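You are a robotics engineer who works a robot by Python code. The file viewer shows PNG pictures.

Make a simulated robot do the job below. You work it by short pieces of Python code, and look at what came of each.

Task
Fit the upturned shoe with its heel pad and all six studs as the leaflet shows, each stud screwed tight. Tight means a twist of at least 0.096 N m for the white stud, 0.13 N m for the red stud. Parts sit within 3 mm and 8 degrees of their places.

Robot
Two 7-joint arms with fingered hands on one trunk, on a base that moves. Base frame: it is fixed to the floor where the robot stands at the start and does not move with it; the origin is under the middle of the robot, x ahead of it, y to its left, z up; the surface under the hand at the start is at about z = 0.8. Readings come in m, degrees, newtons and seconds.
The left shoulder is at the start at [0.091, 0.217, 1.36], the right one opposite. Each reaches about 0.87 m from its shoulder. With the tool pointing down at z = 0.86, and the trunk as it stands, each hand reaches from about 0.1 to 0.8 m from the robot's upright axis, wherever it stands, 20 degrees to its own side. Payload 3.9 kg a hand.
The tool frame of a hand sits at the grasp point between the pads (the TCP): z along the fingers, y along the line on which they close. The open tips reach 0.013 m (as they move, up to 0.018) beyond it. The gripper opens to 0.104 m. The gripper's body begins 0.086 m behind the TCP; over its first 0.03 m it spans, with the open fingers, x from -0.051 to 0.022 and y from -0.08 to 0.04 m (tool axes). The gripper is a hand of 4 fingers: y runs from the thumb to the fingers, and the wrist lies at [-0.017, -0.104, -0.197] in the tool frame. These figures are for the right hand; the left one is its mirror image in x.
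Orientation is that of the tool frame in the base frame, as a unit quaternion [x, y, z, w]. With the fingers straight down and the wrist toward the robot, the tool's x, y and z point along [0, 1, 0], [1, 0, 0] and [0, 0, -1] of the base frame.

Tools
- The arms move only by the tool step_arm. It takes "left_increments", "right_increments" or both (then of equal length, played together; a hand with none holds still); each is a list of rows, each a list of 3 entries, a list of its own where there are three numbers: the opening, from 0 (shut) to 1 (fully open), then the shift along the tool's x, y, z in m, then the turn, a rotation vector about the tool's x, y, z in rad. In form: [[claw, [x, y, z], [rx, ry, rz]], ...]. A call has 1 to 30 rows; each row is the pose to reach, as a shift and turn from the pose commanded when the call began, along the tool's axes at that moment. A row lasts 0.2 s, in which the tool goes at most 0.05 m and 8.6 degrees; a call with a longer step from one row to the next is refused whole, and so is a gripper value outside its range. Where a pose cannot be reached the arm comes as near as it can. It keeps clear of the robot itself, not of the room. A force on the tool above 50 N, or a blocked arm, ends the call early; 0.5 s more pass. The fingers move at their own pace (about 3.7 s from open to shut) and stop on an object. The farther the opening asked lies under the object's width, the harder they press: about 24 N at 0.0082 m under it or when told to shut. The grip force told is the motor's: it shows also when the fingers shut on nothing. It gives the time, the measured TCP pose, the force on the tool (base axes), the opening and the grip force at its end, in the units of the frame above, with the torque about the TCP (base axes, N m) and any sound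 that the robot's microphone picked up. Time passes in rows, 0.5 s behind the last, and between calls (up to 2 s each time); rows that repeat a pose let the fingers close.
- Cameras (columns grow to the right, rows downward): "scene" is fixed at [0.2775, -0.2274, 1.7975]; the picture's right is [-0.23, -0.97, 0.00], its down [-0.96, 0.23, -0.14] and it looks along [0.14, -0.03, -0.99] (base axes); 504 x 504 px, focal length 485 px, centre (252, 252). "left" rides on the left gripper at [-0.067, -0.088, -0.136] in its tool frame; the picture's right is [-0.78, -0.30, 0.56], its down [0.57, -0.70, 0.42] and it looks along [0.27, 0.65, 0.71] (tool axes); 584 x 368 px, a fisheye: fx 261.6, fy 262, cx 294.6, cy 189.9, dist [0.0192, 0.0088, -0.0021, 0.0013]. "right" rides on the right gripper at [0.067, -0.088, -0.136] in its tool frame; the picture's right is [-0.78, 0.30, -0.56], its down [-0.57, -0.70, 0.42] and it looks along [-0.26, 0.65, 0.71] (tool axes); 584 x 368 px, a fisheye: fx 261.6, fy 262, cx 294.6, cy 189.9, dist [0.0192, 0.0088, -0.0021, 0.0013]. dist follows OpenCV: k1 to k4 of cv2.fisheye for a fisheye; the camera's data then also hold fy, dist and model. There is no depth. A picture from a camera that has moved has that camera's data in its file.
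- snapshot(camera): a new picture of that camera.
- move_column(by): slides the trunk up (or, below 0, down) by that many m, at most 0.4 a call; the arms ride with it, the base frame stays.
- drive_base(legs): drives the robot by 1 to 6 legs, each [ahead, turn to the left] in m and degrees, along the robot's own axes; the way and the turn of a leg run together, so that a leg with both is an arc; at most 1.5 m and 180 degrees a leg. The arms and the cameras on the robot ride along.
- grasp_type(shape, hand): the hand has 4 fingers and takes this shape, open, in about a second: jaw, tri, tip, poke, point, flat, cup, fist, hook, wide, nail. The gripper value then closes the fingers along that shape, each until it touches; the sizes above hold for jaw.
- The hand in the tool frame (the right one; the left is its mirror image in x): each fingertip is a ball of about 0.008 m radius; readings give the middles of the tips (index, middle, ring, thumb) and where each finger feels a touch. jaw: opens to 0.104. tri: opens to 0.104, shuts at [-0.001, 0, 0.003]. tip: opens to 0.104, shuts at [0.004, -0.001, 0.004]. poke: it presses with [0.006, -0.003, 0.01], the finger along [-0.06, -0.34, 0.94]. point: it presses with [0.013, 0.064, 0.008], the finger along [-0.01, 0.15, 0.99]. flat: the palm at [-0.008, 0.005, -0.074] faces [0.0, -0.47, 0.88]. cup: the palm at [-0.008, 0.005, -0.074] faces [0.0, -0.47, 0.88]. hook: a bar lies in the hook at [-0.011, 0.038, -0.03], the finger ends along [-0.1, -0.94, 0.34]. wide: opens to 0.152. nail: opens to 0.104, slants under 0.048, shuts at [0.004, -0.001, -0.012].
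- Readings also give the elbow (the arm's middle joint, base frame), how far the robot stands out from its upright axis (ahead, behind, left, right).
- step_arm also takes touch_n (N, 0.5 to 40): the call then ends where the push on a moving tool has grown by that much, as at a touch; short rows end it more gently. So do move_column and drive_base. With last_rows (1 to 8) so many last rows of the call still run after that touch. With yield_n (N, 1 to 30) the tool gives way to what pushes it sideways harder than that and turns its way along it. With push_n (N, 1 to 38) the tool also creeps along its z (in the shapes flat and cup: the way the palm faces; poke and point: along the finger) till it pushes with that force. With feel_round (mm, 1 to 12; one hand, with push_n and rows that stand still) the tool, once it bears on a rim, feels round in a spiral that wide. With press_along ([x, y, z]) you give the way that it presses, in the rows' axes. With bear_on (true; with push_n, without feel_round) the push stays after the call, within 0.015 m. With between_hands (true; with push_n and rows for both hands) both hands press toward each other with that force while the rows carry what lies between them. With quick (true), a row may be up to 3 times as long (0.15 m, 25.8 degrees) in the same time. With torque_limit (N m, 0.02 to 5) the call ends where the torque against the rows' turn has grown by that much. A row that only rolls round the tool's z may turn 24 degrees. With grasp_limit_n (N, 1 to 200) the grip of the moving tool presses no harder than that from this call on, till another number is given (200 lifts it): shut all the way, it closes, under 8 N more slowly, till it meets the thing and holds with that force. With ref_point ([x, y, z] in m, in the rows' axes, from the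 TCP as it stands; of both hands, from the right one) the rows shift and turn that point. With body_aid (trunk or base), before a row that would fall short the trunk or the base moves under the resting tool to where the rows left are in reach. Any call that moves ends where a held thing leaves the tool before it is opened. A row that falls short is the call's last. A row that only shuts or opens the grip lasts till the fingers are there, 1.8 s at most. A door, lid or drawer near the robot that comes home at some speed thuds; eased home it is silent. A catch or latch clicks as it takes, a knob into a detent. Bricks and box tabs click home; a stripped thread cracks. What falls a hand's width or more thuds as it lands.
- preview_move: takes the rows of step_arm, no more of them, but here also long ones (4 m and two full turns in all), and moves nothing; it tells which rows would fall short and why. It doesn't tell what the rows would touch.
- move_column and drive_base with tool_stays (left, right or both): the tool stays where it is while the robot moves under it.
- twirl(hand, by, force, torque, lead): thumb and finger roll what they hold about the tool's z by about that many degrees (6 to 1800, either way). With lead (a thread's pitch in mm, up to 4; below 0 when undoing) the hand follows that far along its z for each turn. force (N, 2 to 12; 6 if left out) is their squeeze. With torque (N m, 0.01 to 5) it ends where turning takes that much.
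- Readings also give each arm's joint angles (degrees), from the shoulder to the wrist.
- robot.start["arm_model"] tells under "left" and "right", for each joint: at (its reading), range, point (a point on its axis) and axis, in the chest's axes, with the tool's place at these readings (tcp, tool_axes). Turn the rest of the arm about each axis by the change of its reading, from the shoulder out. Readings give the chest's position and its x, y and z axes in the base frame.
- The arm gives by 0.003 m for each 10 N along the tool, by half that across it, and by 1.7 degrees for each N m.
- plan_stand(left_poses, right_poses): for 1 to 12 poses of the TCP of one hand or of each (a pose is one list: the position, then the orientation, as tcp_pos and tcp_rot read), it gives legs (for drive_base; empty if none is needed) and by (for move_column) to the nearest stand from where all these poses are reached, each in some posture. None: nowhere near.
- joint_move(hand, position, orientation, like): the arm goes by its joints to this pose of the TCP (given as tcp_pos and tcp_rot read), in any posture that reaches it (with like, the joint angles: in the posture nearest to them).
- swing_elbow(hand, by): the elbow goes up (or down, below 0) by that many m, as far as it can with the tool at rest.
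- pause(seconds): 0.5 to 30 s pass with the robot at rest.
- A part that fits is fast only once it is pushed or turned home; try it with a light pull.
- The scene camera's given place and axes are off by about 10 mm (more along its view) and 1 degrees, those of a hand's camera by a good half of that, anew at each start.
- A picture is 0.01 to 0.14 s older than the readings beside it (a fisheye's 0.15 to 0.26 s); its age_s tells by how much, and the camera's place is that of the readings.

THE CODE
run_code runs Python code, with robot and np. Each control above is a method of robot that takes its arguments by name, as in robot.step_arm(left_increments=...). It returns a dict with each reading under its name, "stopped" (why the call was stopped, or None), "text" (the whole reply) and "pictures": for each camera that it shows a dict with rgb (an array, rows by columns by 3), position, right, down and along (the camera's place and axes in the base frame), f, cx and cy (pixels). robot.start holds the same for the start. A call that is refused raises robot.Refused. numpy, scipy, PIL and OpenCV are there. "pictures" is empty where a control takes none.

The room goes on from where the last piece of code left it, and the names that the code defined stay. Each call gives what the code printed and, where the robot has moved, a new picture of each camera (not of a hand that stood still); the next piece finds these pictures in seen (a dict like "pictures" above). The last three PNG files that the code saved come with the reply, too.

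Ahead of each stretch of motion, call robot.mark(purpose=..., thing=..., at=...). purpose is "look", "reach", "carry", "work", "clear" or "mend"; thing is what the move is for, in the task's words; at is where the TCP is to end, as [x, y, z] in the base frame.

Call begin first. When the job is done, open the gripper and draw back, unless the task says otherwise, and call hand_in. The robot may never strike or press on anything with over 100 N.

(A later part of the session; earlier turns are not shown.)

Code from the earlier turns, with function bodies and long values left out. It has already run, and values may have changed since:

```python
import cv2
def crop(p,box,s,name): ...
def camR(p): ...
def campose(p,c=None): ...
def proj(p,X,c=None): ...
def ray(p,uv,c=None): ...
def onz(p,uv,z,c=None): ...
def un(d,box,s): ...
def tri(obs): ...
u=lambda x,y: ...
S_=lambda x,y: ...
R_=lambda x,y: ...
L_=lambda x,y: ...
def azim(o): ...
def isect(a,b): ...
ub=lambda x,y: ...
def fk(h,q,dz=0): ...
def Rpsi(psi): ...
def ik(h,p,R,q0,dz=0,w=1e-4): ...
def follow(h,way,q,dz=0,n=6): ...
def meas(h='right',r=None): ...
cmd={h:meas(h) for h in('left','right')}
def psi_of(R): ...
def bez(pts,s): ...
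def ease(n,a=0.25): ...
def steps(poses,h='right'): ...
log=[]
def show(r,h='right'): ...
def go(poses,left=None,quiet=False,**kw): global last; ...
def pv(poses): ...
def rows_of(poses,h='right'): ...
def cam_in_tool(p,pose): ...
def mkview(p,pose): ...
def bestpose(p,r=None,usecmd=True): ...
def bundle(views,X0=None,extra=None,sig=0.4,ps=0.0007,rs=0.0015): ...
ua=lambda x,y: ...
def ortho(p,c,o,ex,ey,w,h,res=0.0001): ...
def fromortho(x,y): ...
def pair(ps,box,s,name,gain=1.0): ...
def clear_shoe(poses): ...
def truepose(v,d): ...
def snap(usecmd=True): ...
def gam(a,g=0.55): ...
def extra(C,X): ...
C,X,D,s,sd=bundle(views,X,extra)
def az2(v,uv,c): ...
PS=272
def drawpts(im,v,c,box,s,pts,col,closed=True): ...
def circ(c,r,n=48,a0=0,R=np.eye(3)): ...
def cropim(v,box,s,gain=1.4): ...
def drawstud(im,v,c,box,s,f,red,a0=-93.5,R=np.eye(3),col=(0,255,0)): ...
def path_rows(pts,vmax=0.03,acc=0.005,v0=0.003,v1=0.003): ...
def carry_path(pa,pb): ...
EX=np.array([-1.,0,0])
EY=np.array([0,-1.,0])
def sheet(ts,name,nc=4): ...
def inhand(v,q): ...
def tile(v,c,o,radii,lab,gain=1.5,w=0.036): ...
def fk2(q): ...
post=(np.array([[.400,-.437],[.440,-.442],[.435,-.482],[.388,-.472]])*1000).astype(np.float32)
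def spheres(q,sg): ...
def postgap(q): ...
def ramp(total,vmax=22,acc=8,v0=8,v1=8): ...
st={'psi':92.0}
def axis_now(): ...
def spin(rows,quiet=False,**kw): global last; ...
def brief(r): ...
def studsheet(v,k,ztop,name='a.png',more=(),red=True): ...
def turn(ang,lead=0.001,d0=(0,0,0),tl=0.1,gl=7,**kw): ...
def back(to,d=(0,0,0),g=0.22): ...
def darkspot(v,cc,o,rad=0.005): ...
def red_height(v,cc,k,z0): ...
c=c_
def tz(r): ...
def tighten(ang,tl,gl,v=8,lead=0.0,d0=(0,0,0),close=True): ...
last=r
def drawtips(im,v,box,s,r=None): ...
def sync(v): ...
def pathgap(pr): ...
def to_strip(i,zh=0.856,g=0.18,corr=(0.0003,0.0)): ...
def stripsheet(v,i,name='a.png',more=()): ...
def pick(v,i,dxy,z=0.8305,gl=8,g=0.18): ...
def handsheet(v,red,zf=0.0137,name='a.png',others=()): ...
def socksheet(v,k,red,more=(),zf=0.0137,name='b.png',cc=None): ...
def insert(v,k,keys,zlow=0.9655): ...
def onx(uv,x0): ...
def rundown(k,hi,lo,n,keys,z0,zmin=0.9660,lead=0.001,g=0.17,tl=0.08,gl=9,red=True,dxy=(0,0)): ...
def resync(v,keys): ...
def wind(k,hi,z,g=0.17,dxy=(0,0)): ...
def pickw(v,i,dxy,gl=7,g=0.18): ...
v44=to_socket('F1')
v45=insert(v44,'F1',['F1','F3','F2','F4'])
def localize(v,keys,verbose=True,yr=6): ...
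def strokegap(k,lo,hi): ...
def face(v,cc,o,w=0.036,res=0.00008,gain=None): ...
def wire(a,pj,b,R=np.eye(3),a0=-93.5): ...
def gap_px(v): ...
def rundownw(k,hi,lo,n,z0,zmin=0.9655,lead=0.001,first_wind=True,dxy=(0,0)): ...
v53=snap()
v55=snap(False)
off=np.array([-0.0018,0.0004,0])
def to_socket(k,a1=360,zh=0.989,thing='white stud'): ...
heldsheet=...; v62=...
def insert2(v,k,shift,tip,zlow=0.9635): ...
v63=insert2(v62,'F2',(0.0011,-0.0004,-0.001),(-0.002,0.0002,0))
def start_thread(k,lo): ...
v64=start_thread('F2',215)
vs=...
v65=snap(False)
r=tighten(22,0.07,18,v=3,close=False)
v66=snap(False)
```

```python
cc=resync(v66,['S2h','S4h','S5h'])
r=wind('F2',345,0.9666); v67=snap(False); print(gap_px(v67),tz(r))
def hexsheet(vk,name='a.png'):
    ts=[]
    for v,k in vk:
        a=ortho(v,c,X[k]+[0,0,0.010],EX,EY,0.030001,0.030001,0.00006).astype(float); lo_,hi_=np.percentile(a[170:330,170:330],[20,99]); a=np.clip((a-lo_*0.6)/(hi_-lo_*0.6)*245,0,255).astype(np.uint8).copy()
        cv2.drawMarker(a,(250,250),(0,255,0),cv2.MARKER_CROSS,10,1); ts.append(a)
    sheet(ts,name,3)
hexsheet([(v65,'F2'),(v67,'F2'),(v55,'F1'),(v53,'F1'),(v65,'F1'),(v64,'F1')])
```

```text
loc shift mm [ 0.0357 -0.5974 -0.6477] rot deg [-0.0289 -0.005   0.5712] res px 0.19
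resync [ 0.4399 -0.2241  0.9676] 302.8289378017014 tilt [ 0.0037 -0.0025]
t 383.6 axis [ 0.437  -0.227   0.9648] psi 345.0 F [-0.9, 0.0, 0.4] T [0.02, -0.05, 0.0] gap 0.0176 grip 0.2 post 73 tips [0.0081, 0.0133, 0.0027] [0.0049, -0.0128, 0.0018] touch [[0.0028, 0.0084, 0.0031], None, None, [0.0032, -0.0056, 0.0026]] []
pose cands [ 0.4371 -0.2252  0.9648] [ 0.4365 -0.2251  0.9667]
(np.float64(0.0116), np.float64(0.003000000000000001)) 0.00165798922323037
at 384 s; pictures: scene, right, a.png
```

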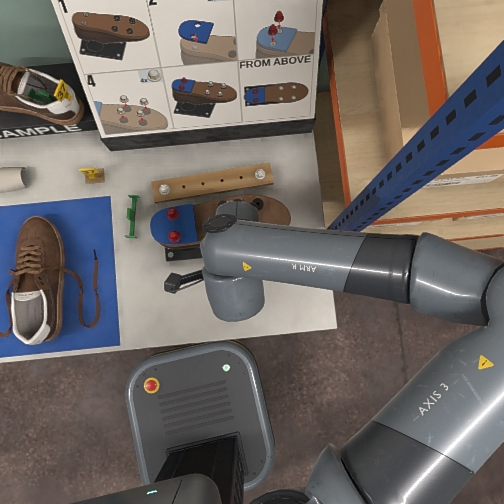

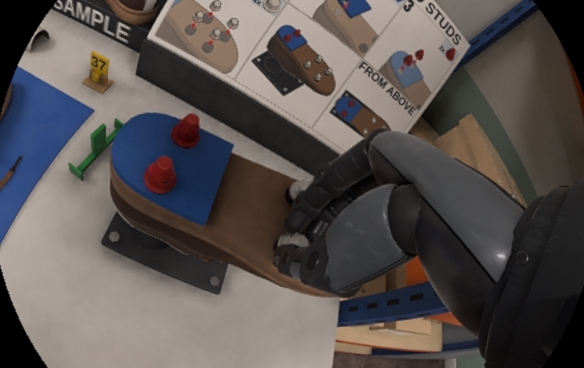

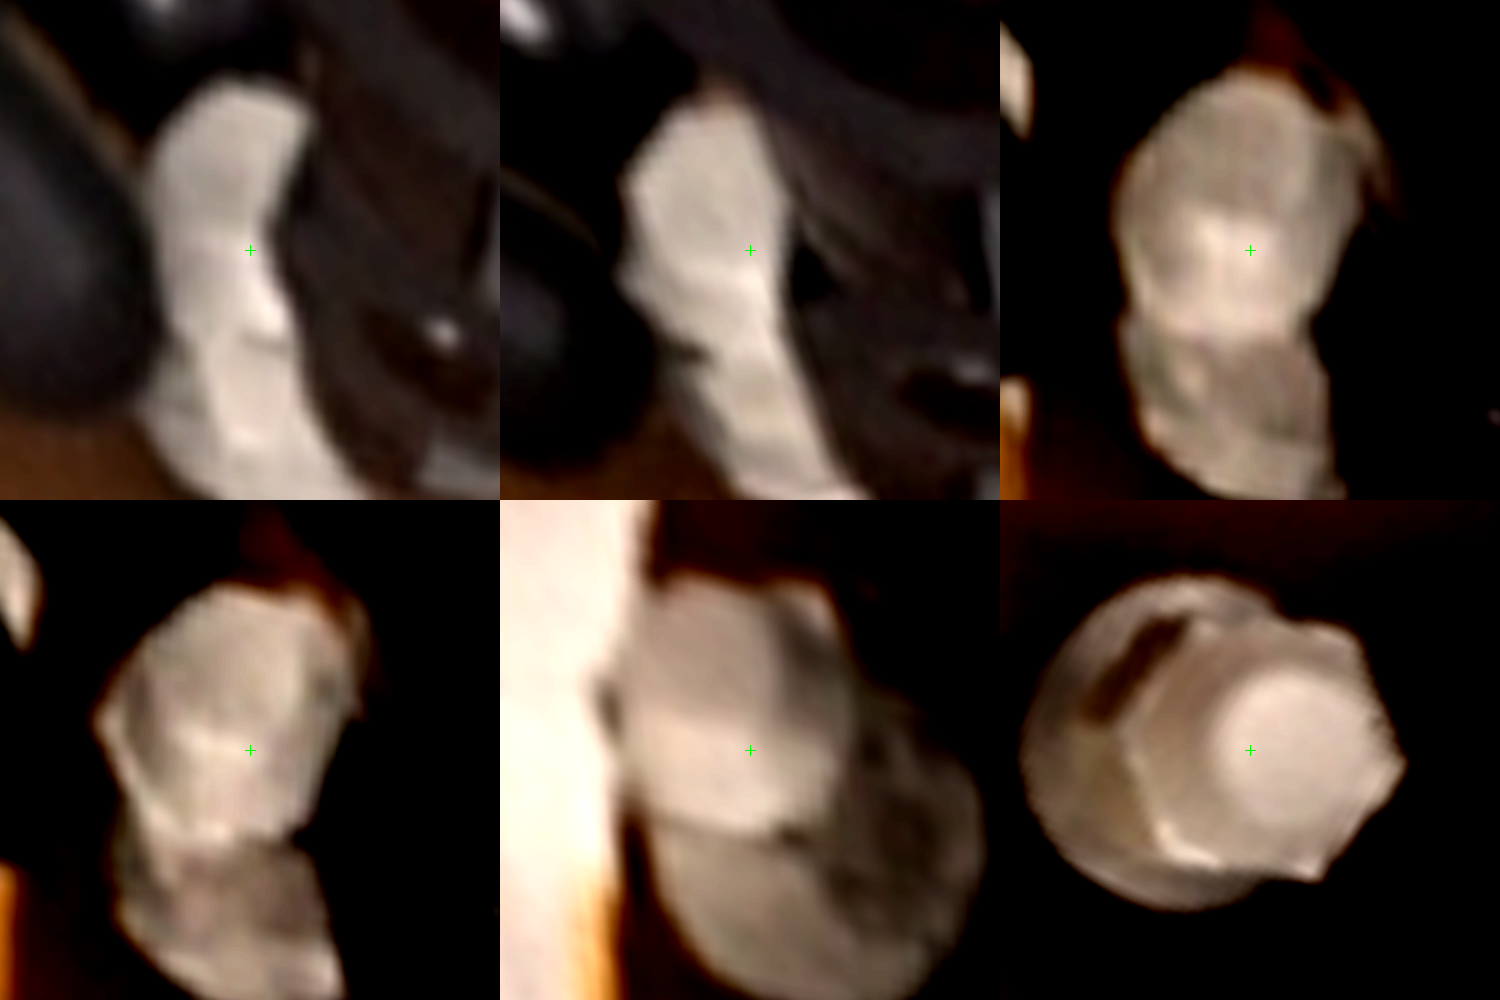

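```python
r=spin([(0.28,(0,0,0),0)],quiet=True); v68=snap(False); print(gap_px(v68))
hexsheet([(v65,'F2'),(v67,'F2'),(v68,'F2')])
pair([v65,v68],(260,215,325,275),12,'b.png',1.7)
```

```text
t 384.5 axis [ 0.4381 -0.2277  0.9654] psi 344.7 F [-0.8, -0.4, -0.3] T [-0.01, -0.03, -0.01] gap 0.027 grip 0.1 post 73 tips [0.0092, 0.0214, 0.004] [-0.0003, -0.0226, 0.0026] touch None []
pose cands [ 0.4382 -0.2259  0.9654] [ 0.4366 -0.2259  0.9665]
(np.float64(0.0135), np.float64(0.0008000000000000021))
at 384 s; pictures: scene, right, a.png, b.png
```

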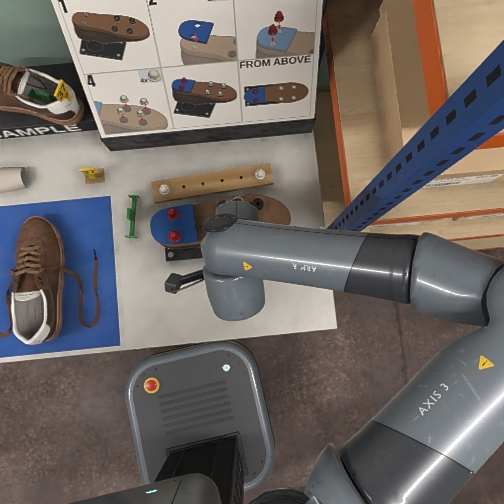

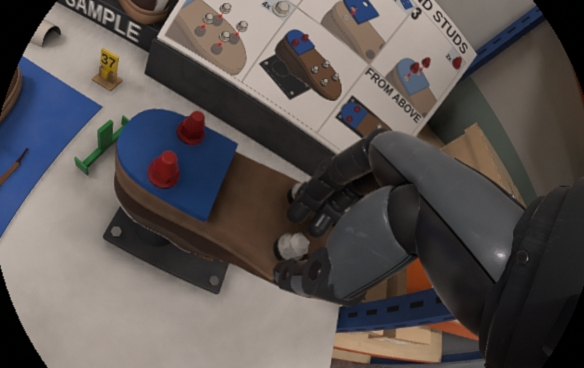

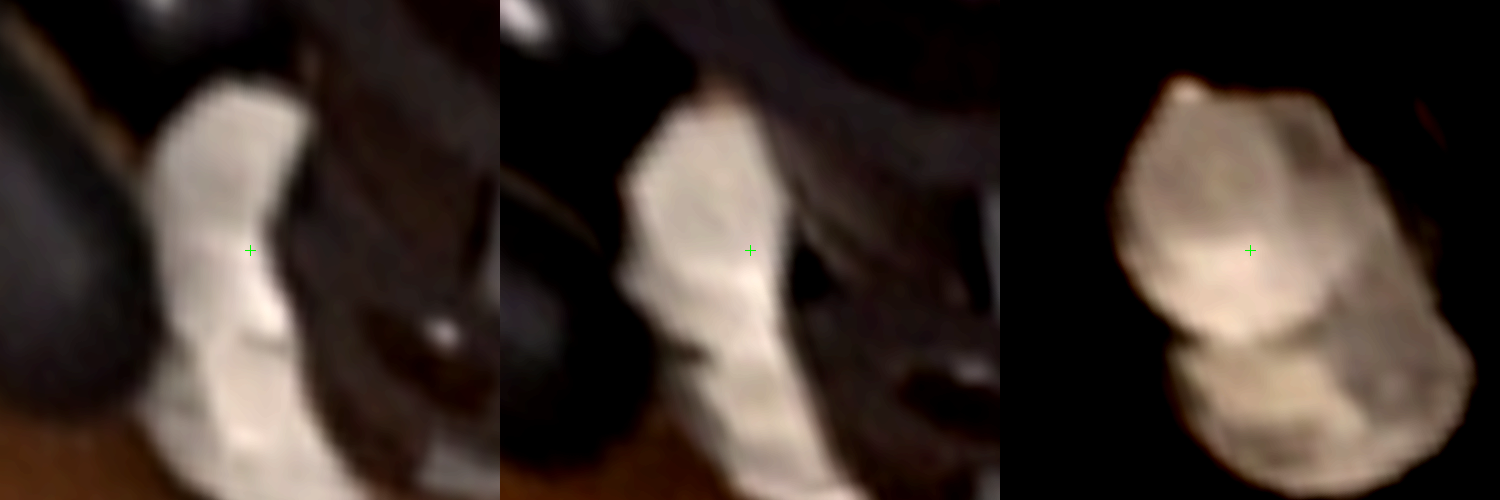

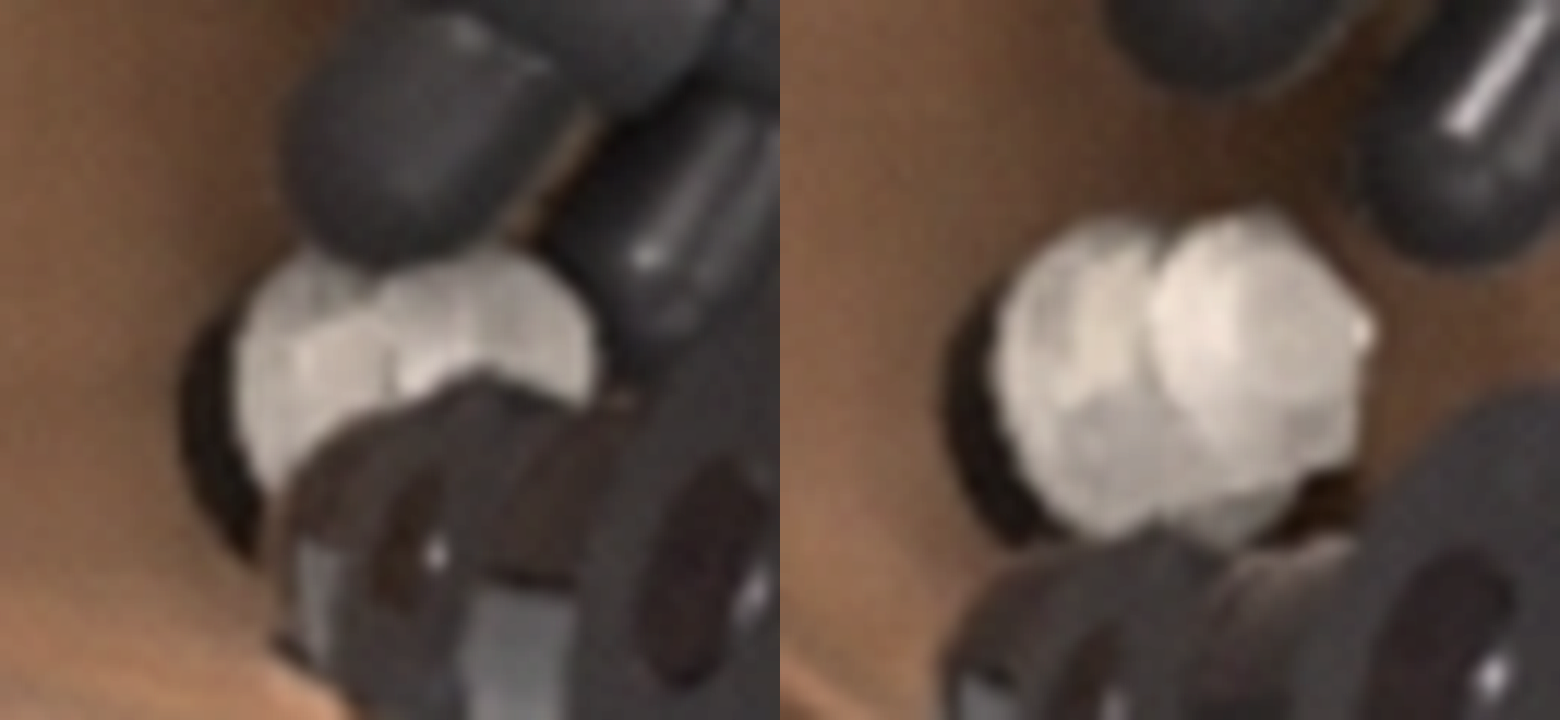

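```python
d0=np.array([0.0003,0.0,0.0008])
r=spin([(0.22,d0*0.5,-6),(0.17,d0,-12),(0,d0,-12)],grasp_limit_n=20,quiet=True); print(tz(r))
r=tighten(24,0.14,20,v=3.5,close=False)
v69=snap(False); handsheet(v69,False,zf=0.0125,others=[v68]); print(gap_px(v69))
```

```text
t 386.1 axis [ 0.4364 -0.2254  0.9662] psi 332.9 F [-2.5, 1.3, 3.4] T [0.01, 0.01, -0.02] gap 0.0116 grip 20.0 post 68 tips [0.0084, 0.0111, 0.0028] [-0.0002, -0.0107, 0.0016] touch [[0.003, 0.0075, 0.0033], [-0.0059, 0.0089, 0.006], None, [0.0005, -0.005, 0.0045]] []
-0.014936036176563224
t 388.5 axis [ 0.4387 -0.226   0.9694] psi 310.1 F [0.3, 2.6, 4.0] T [0.03, 0.03, 0.01] gap 0.0111 grip 4.8 post 55 tips [0.0081, 0.0094, 0.0033] [0.003, -0.0114, 0.0022] touch [[0.0026, 0.007, 0.0057], [-0.007, 0.0081, 0.0063], None, [-0.0015, -0.0054, 0.0065]] ['stopped in row 7 (right hand): the torque grew by the amount asked; the commanded pose is now the measured one']
tz 0.012
pose cands [ 0.4398 -0.2245  0.9694] [ 0.4384 -0.2223  0.9701]
(np.float64(0.013900000000000001), np.float64(0.0002999999999999982))
at 388 s; pictures: scene, right, a.png
```

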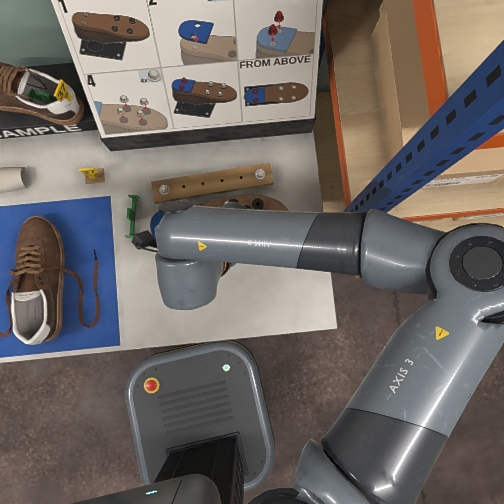

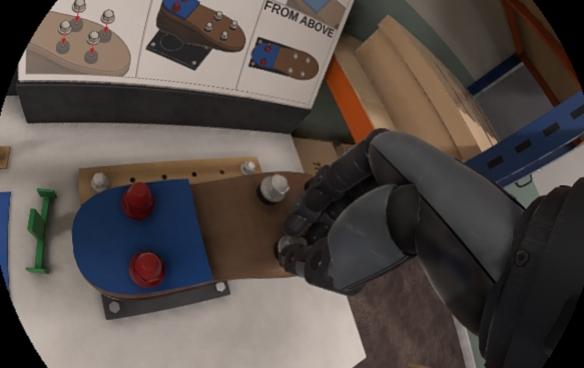

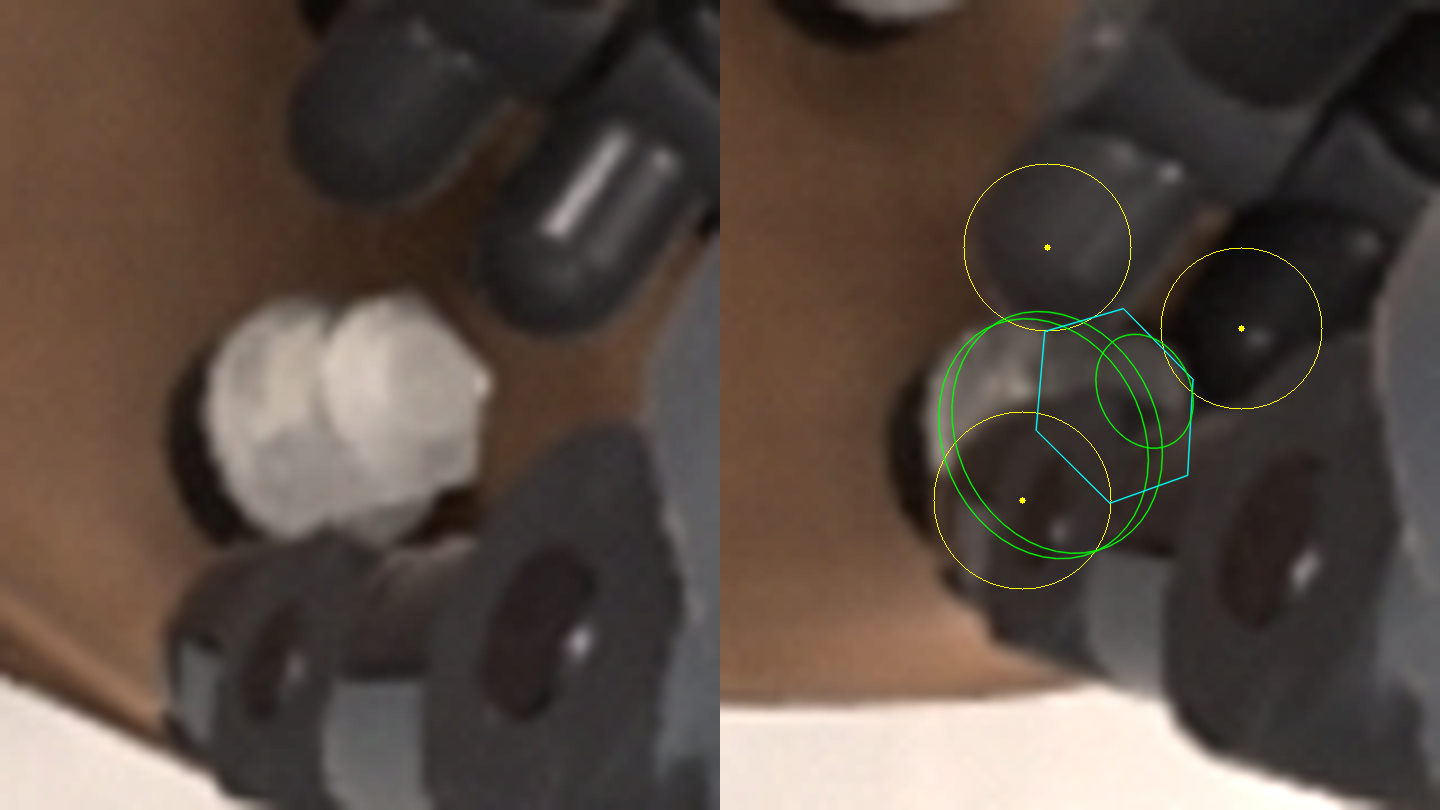

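```python
cc=resync(v69,['S2h','S4h','S5h']); cmd['right']=(cmd['right'][0]-np.array(last['right_wrist_force'])*0.0003,cmd['right'][1])
X['S3h']=X['S3f']-[0,0,0.002]
def to_strip(i,zh=0.856,g=0.18,corr=(0.0003,0.0)):
    pa=cmd['right'][0]; a0=st['psi']; tgt=X['S%df'%i]-Rpsi(PS)@off+np.r_[corr,0]; pb=np.array([tgt[0],tgt[1],zh])
    p1=pa+[0,0,0.024]; p2=np.array([pb[0],pb[1],0.90])
    pts,s_=path_rows([pa]+[bez([p1,(pa[0],pa[1],1.02),(pa[0]*0.4+pb[0]*0.6,pa[1]*0.4+pb[1]*0.6,1.025),(pb[0],pb[1],1.0),p2],s) for s in np.linspace(0,1,60)]+[pb],v0=0.005)
    n=len(pts); nn=max(int(n*0.62),int(abs(PS-a0)/6.3)+1); w=np.r_[ease(nn,0.2),np.ones(30)][:n]
    pr=[(0.26,pa,cmd['right'][1])]+[(0.26 if j<5 else g,p,Rpsi(a0+(PS-a0)*x)) for j,(p,x) in enumerate(zip(pts,w))]
    cl=clear_shoe(pr[5:]).min(); pg=pathgap(pr); t=robot.preview_move(right_increments=rows_of(pr+[(g,(pb[0],pb[1],0.826),Rpsi(PS))]))['text']
    print('shoe gap',cl,'post gap',pg,steps(pr),t.split('\n')[0])
    assert t.startswith('every') and cl>0.008 and pg>0.02
    robot.mark(purpose='reach',thing='white stud',at=[float(pb[0]),float(pb[1]),0.83])
    r=go(pr,quiet=True); st['psi']=PS; brief(r); return snap()
v70=to_strip(6); stripsheet(v70,6,more=(5,4))
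```

```text
loc shift mm [-0.4573 -1.0863 -0.8369] rot deg [-0.0403  0.017   0.2367] res px 0.23
resync [ 0.4386 -0.2245  0.9698] 310.135528417928 tilt [0.0042 0.0076]
shoe gap 0.021965137700629647 post gap 0.02236866698929968 (np.float64(0.028424895260348196), np.float64(5.296601169156698)) every row is in reach
t 393.8 axis [ 0.5683 -0.3097  0.8554] psi 272.2 F [0.4, -0.7, -0.4] T [-0.01, -0.04, 0.0] gap 0.0188 grip 0.1 post 45 tips [0.008, 0.0171, 0.0047] [0.0004, -0.0188, 0.0037] touch None []
pose cands [ 0.5701 -0.3092  0.8554] [ 0.5713 -0.3084  0.8555] [ 0.57   -0.3108  0.856 ]
at 394 s; pictures: scene, right, a.png
```

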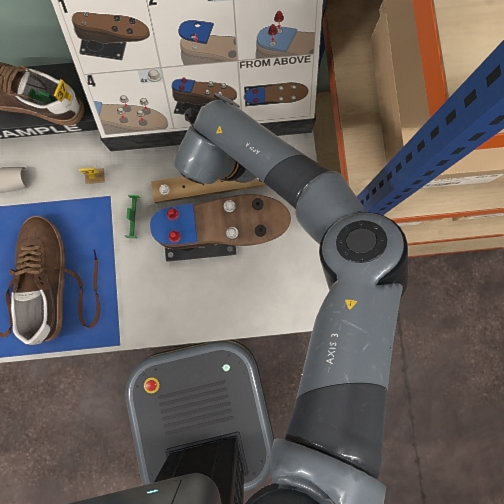

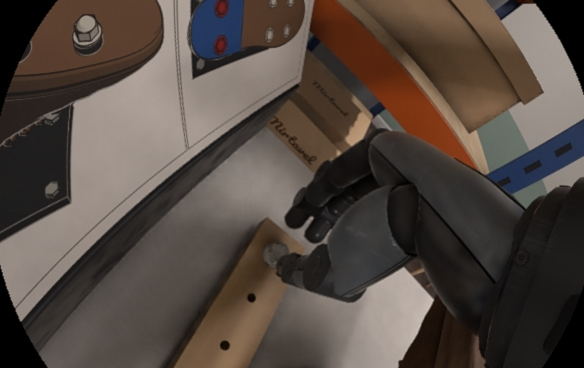

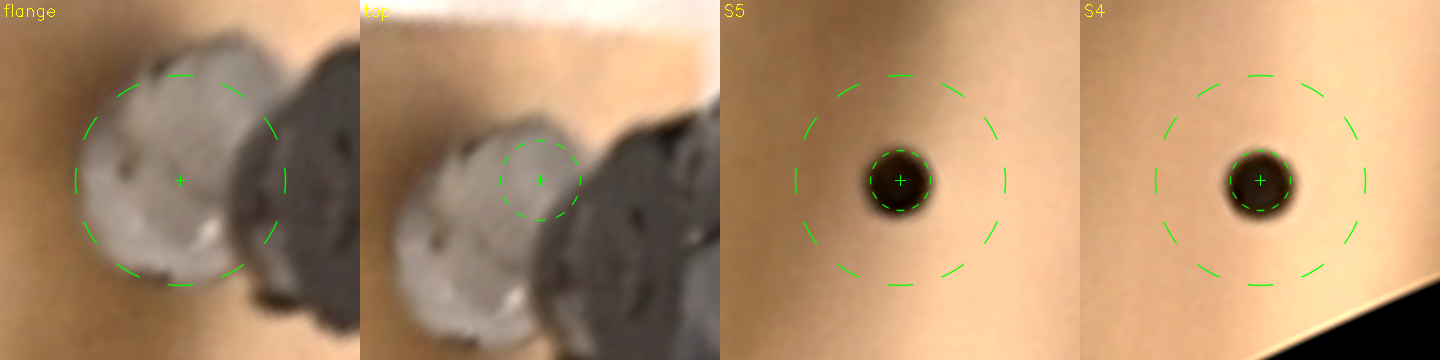

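```python
ims=[]
for v in (v64,v62,v70,v66):
    im=cropim(v,(0,0,584,368),1.35,1.4)
    for q in post/1000:
        W=np.c_[np.full(30,q[0]),np.full(30,q[1]),np.linspace(0.7,1.3,30)]; drawpts(im,v,c,(0,0),1.35,W,(255,255,0),False)
    ims.append(im)
sheet(ims,'a.png',2)
q=np.array(last['right_joint angles'])
for k in ('F3','F4'):
    for a1 in (330,345,360):
        pa=cmd['right'][0]-[0,0,0.026]; pb=X[k]+[0,0,0.037]; pts,_=path_rows(carry_path(pa,pb),vmax=0.022); n0=sum(p[2]<0.9 for p in pts); w=np.r_[np.zeros(n0),ease(len(pts)-n0,.18)]
        print(k,a1,'carry gap %.3f'%pathgap([(0,p,Rpsi(PS+(a1-PS)*x)) for p,x in zip(pts,w)]))
    q=np.array(last['right_joint angles'])
    for p,x in zip(pts,w): q,_=ik('right',p,Rpsi(PS+(a1-PS)*x),q)
    out=[]
    for a in list(range(360,209,-15))+list(range(210,391,15))+list(range(390,209,-15)):
        q,e_=ik('right',X[k]+[0,0,.015],Rpsi(a),q); out.append('%d:%d%s'%(a,postgap(q)*1000,'!' if e_>0.001 else ''))
    print(' '.join(out))
```

```text
F3 330 carry gap 0.019
F3 345 carry gap 0.019
F3 360 carry gap 0.018
360:45 345:57 330:57 315:46 300:38 285:36 270:30 255:25 240:23 225:20 210:16 210:16 225:21 240:25 255:27 270:29 285:32 300:38 315:41 330:47 345:54 360:49 375:29 390:22 390:21 375:32 360:49 345:54 330:48 315:41 300:39 285:32 270:28 255:27 240:25 225:22 210:18
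F4 330 carry gap 0.020
F4 345 carry gap 0.020
F4 360 carry gap 0.020
360:79 345:88 330:83 315:69 300:57 285:48 270:43 255:35 240:29 225:25 210:17 210:18 225:23 240:27 255:31 270:35 285:41 300:50 315:58 330:69 345:81 360:78 375:63 390:42 390:38 375:63 360:78 345:82 330:73 315:60 300:52 285:44 270:37 255:31 240:27 225:22 210:19
at 394 s; pictures: a.png
```

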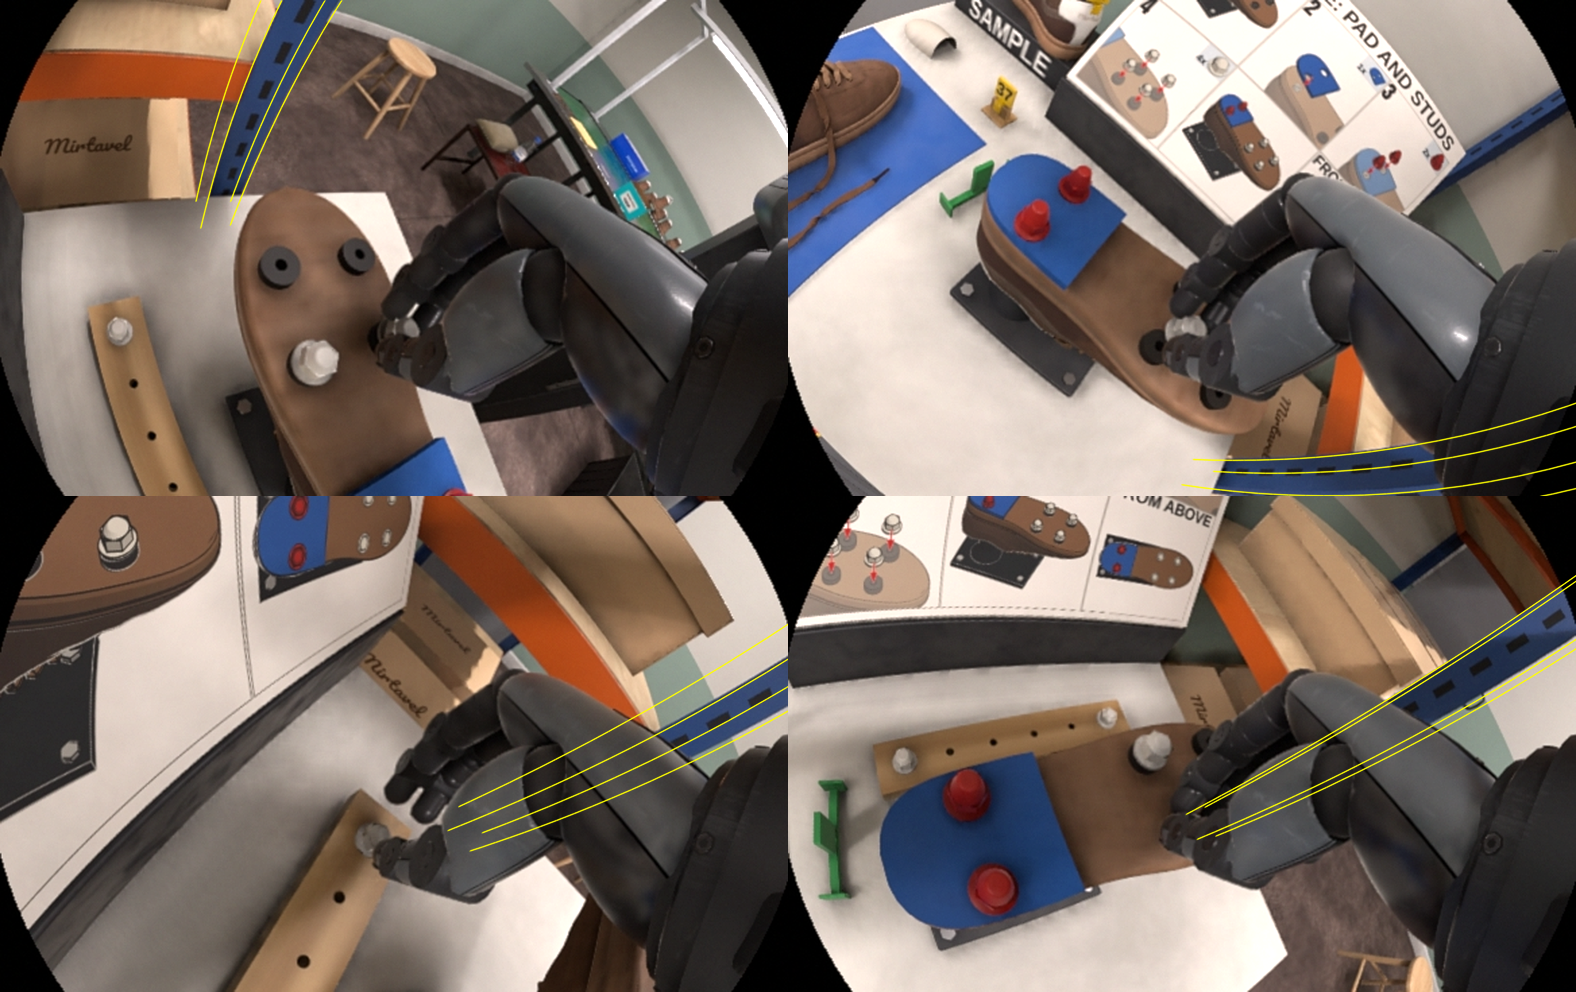

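```python
v=pickw(v70,6,(0,0.0002)); v71=v
print(last['text'][:1500])
heldsheet([v71])
```

```text
t 396.4 axis [ 0.5676 -0.3123  0.8291] psi 272.2 F [0.8, -0.5, 0.1] T [0.01, 0.01, 0.01] gap 0.0188 grip 0.2 post 53 tips [0.008, 0.0171, 0.0047] [0.0004, -0.0188, 0.0037] touch [[0.0136, 0.0182, 0.0129], None, None, None] ["stopped in row 10 (right hand): the force on the tool changed by as much as was asked; the commanded pose now lies on the row's line, as far along as the tool got"]
t 397.6 axis [ 0.5671 -0.31    0.8292] psi 272.2 F [-0.7, -0.3, 1.5] T [-0.06, 0.0, -0.02] gap 0.0073 grip 6.7 post 53 tips [0.0077, 0.0098, 0.0038] [0.0, -0.0143, 0.0033] touch [[0.0051, 0.005, 0.004], [-0.0076, 0.0092, 0.0114], None, [-0.003, -0.0081, 0.0029]] []
pose cands [ 0.5689 -0.3095  0.8292] [ 0.5693 -0.3084  0.8275] [ 0.5697 -0.3106  0.8288]
t: 397.6
left_tcp_pos: [0.4814, 0.2809, 1.1505]
left_tcp_rot: [0.501, 0.865, -0.001, 0.002]
left_wrist_force: [-0.1, 0.5, 0.5]
left_torque: [0.02, -0.07, 0.02]
left_finger_gap: 0.1039
left_gripper_force: 0.1
left_shape: jaw
left_fingertips: [[-0.0117, 0.0595, 0.0022], [0.0111, 0.0602, 0.0042], [0.0357, 0.0603, 0.0008], [-0.0003, -0.0603, 0.0013]]
left_joint angles: [70.8, 98.7, -68.0, 127.3, -115.3, 74.2, -97.3]
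left_elbow: [0.1586, 0.4913, 1.4253]
right_tcp_pos: [0.5689, -0.3095, 0.8292]
right_tcp_rot: [1.0, 0.019, -0.002, 0.0]
right_wrist_force: [-0.7, -0.3, 1.5]
right_torque: [-0.06, 0.0, -0.02]
right_finger_gap: 0.0073
right_gripper_force: 6.7
right_shape: tri
right_fingertips: [[0.0077, 0.0098, 0.0038], [-0.0109, 0.0116, 0.0038], [-0.0304, -0.008, -0.0586], [0.0, -0.0143, 0.0033]]
right_touch: [[0.0051, 0.005, 0.004], [-0.0076, 0.0092, 0.0114], -, [-0.003, -0.0081, 0.0029]]
right_joint angles: [57.2, 41.6, -84.6, 57.0, -128.4, 78.5, -51.6]
right_elbow: [0.3218, -0.3513, 1.2361]
right joints allow a turn about the tool's z of: [40.0, -180.0]
trunk travel left (down, up): [-0.794, 0.146]
robot x, y, heading: [-0.0034, 0.001, 0.0]
stands out: [0.65, 0.235, 0.568, 0.421]
chest position: [0.0, 0.0006, 1.3423]
chest axes: [[1.0, 0.0, 0.0001], [0.0, 1.0, -0.0002], [-0.0001, 0.0002, 1.0]]
at 398 s; pictures: scene, right, a.png
```

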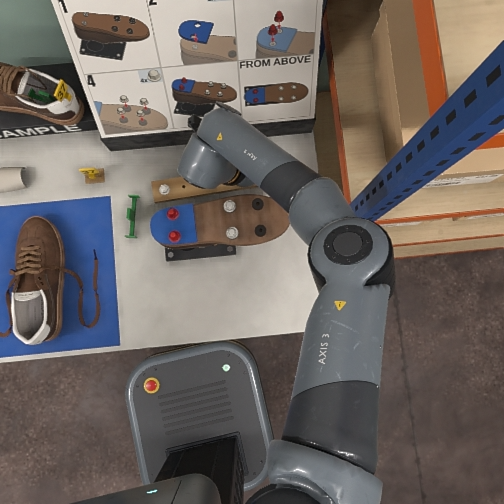

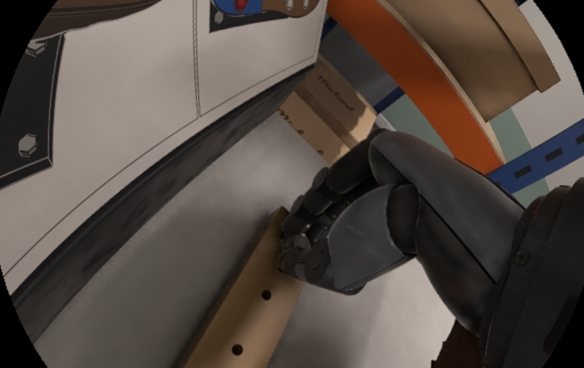

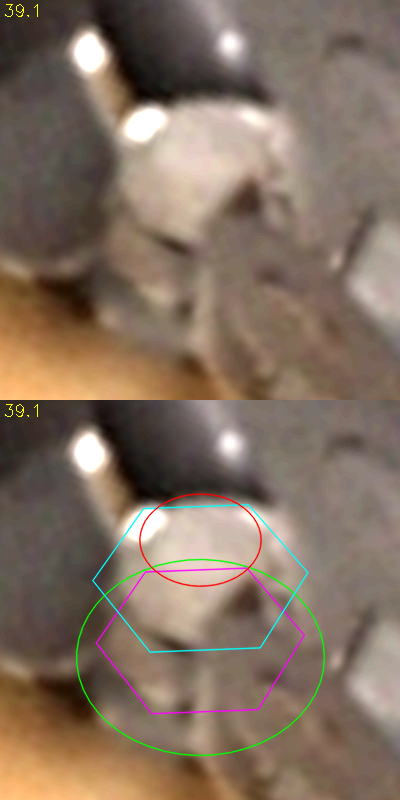

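```python
for r in log:
    if 'right_tcp_pos' in r and r['right_tcp_pos'][2]<0.835 and r['t']>150: brief(r)
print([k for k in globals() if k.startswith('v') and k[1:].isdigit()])
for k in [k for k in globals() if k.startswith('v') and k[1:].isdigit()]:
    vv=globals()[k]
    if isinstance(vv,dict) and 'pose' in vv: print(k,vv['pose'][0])
```

```text
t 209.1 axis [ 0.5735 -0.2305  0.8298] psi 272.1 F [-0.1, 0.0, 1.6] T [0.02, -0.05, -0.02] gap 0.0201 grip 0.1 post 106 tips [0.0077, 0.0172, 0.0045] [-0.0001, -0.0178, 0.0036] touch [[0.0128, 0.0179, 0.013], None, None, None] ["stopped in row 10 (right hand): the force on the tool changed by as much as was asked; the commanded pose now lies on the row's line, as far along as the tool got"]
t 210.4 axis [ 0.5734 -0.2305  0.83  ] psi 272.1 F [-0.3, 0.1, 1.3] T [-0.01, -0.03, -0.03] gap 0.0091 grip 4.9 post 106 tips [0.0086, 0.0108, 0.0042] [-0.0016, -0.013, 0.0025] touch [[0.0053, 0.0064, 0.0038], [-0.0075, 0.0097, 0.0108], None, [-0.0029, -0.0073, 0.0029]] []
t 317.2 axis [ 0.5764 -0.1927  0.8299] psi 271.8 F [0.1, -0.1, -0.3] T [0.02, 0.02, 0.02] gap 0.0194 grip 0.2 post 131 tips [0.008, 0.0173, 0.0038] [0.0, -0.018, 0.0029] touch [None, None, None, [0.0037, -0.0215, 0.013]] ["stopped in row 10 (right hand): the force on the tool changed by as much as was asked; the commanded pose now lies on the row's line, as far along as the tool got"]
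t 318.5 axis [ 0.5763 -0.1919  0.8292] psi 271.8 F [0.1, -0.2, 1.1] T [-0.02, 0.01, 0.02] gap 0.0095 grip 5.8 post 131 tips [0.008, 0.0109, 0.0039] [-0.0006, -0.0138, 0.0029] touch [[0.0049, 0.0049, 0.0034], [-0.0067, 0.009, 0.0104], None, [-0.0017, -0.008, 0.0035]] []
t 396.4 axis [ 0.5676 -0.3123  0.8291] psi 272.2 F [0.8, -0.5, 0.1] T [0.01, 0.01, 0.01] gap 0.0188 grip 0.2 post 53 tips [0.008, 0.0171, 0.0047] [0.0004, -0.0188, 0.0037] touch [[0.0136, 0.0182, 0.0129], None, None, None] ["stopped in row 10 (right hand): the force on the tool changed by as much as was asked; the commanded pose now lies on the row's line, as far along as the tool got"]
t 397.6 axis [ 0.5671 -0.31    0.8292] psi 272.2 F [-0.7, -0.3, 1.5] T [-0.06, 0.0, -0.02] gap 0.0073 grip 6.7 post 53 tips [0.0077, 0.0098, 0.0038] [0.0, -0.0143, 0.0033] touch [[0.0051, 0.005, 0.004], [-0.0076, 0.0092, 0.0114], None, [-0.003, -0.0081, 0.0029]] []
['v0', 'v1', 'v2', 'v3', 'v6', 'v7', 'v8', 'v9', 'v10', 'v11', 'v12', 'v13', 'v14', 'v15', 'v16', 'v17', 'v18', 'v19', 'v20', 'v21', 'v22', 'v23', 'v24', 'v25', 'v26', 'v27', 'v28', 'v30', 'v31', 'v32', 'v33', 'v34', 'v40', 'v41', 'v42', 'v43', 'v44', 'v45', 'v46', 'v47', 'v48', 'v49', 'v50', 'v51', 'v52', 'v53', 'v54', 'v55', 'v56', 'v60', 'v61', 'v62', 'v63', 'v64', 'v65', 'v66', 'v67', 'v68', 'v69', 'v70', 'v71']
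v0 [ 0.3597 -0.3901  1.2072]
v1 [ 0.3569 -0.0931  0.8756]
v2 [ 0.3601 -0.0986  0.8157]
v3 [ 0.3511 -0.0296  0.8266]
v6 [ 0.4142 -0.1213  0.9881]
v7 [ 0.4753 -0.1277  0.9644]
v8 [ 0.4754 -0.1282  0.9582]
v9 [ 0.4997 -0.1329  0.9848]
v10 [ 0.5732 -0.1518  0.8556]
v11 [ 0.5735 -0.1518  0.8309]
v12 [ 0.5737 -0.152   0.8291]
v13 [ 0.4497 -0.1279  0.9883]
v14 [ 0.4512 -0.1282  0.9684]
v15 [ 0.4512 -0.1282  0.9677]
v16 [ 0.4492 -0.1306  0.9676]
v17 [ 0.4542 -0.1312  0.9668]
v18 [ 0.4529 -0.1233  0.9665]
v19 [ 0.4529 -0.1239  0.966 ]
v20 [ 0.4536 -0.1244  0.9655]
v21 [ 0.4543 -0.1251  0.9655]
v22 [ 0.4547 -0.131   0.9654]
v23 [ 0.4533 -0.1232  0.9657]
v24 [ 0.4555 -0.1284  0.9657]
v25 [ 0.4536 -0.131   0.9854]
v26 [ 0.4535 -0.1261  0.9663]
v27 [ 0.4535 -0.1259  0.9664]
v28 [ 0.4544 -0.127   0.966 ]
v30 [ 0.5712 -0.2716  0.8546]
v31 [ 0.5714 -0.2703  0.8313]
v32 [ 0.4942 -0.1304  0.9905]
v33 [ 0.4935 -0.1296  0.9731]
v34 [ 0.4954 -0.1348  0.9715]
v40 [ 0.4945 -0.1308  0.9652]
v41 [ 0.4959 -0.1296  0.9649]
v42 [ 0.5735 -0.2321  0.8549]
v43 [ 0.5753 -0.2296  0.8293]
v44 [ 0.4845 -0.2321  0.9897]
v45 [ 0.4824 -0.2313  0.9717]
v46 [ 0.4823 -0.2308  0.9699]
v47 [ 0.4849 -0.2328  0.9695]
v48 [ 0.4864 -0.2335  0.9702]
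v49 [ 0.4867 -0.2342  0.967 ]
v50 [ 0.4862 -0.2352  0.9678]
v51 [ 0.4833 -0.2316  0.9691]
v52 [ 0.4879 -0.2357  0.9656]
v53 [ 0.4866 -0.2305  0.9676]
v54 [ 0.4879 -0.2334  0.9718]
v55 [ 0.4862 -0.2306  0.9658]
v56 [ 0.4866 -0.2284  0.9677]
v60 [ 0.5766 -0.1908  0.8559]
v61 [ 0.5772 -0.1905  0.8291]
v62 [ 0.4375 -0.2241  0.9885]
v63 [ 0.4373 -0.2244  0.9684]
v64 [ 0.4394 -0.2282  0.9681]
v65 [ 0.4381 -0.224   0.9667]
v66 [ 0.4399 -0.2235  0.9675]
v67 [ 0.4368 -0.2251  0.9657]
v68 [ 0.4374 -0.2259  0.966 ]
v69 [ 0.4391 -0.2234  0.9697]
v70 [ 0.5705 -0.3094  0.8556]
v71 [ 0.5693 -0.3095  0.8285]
at 398 s; pictures: none, as the robot has not moved
```

```python
post0=post.copy(); post=(post0+np.array([-4,-15])).astype(post0.dtype)
X['S6h']=X['S6f']-[0,0,.002]
v72=to_socket('F3')
socksheet(v72,'F3',False,more=('F4',),zf=0.0112)
heldsheet([v44,v62,v72])
```

```text
20 shoe gap 0.0118 post gap 0.027776021674108073 every row is in reach
t 402.0 axis [ 0.4794 -0.2833  0.9891] psi 359.8 F [-0.7, -0.1, -0.2] T [0.02, 0.02, 0.05] gap 0.0076 grip 5.1 post 56 tips [0.0077, 0.0098, 0.0038] [0.0004, -0.0128, 0.0029] touch [[0.0037, 0.0049, 0.0034], [-0.0081, 0.0083, 0.0078], None, [-0.0022, -0.008, 0.005]] []
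pose cands [ 0.479  -0.2815  0.9891] [ 0.4766 -0.2808  0.9897] [ 0.4786 -0.2799  0.989 ]
at 402 s; pictures: scene, right, b.png, a.png
```

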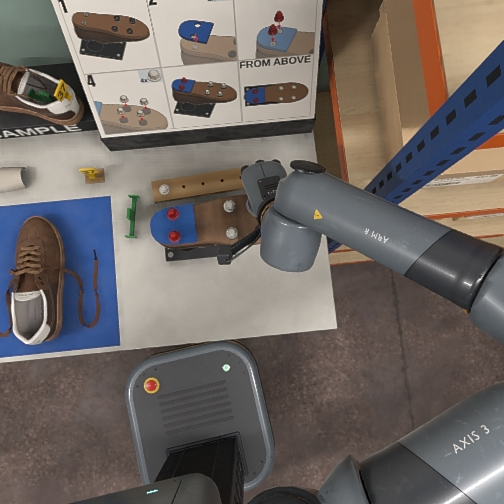

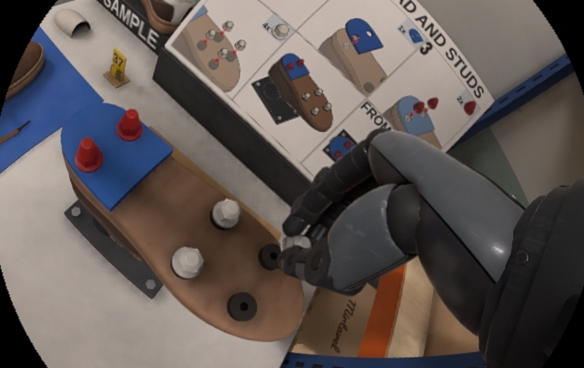

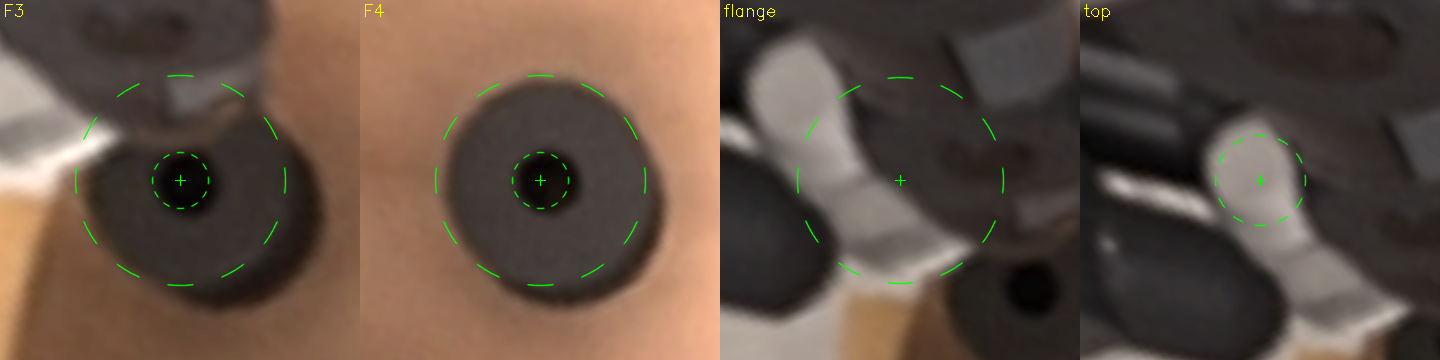

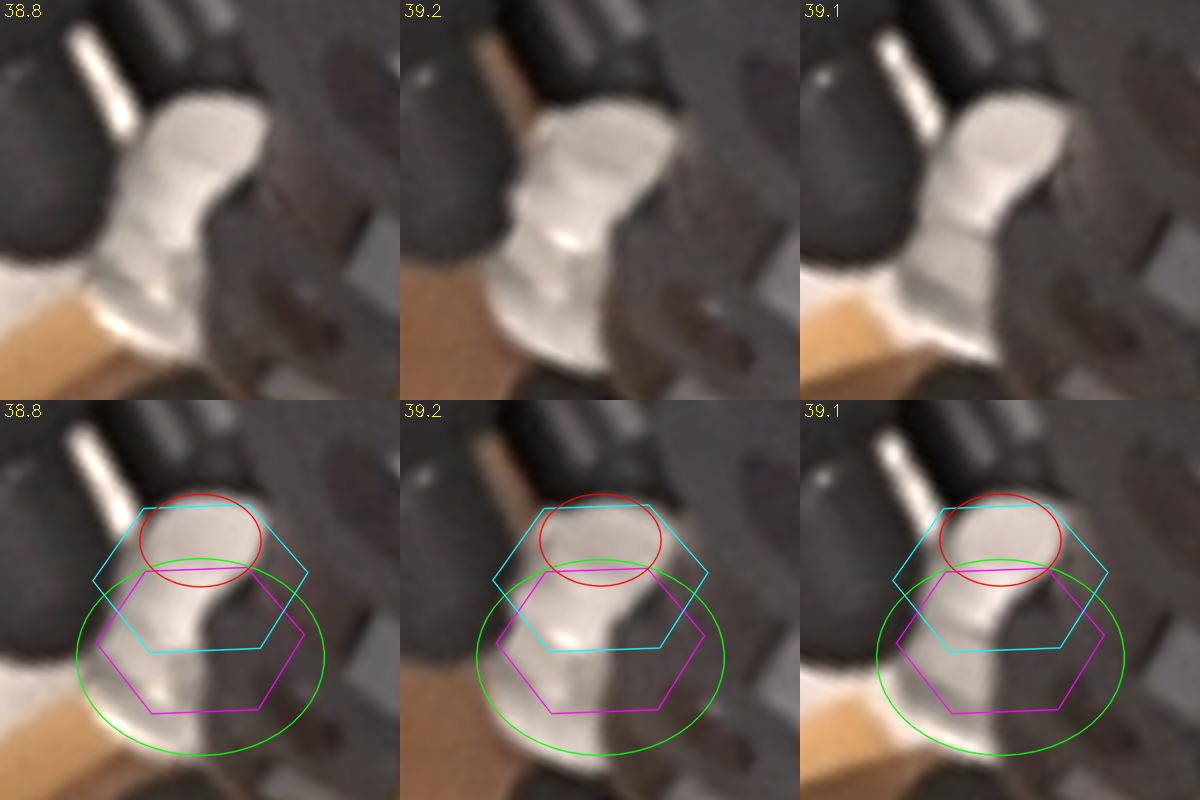

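```python
print(v72['pose'][0],cmd['right'][0])
v73=insert2(v72,'F3',(0.0009,-0.0004,-0.001),(-0.002,0.0003,0))
print(gap_px(v73))
handsheet(v73,False,zf=0.0125,others=['F4'])
heldsheet([v63,v45,v73])
```

```text
[ 0.4781 -0.2807  0.9893] [ 0.4786 -0.2799  0.989 ]
correction mm [-0.1615  0.5561]
t 404.8 axis [ 0.4791 -0.2813  0.9684] psi 0.3 F [-0.2, 0.9, 0.8] T [-0.01, -0.01, 0.0] gap 0.0061 grip 5.6 post 56 tips [0.0083, 0.0093, 0.004] [-0.0007, -0.0143, 0.0044] touch [[0.0045, 0.0041, 0.0036], [-0.0068, 0.0095, 0.0113], None, [-0.0025, -0.0076, 0.0042]] ["stopped in row 11 (right hand): the force on the tool changed by as much as was asked; the commanded pose now lies on the row's line, as far along as the tool got"]
pose cands [ 0.4787 -0.2795  0.9684] [ 0.4791 -0.2789  0.9689]
(np.float64(0.0117), np.float64(0.004800000000000002))
Traceback (most recent call last):
  File "code99", line 4, in <module>
    handsheet(v73,False,zf=0.0125,others=['F4'])
    ~~~~~~~~~^^^^^^^^^^^^^^^^^^^^^^^^^^^^^^^^^^^
  File "code58", line 12, in handsheet
    Image.fromarray(np.hstack([cropim(o,box,9,2.1 if red else 1.5) for o in others]+[raw,im][-(1 if others else 2):])).save(name)
                               ~~~~~~^^^^^^^^^^^^^^^^^^^^^^^^^^^^^
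  File "code29", line 8, in cropim
    return np.clip(np.array(Image.fromarray(v['rgb']).crop(box).resize((int((box[2]-box[0])*s),int((box[3]-box[1])*s)),Image.LANCZOS))*gain,0,255).astype(np.uint8)
                                            ~^^^^^^^
TypeError: string indices must be integers, not 'str'
at 405 s; pictures: scene, right
```

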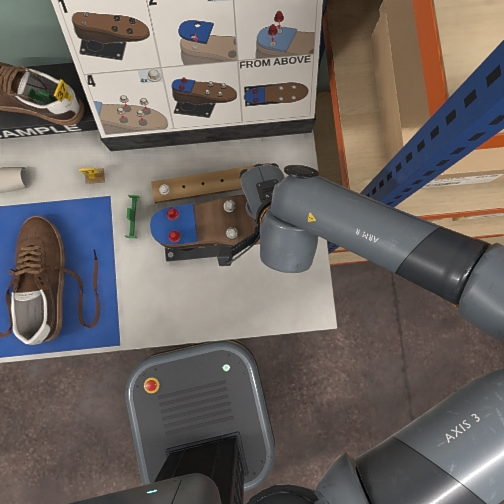

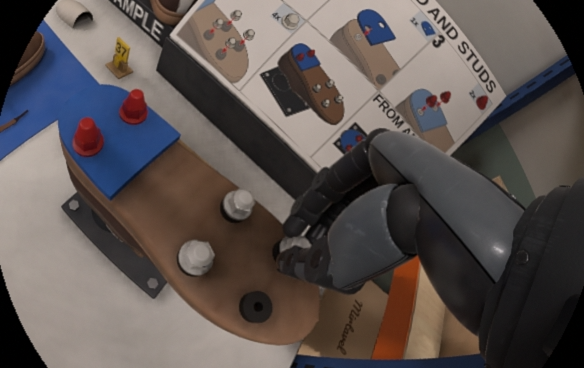

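```python
handsheet(v73,False,zf=0.0125,others=[v63,v45])
heldsheet([v63,v45,v73],'c.png')
for lo,hi in [(215,385),(220,385),(220,390),(215,395)]: print(lo,hi,strokegap('F3',lo,hi))
```

```text
215 385 0.028440475348110464
220 385 0.029686409937438485
220 390 0.029686409937438485
215 395 0.028440475348110464
at 405 s; pictures: c.png
```

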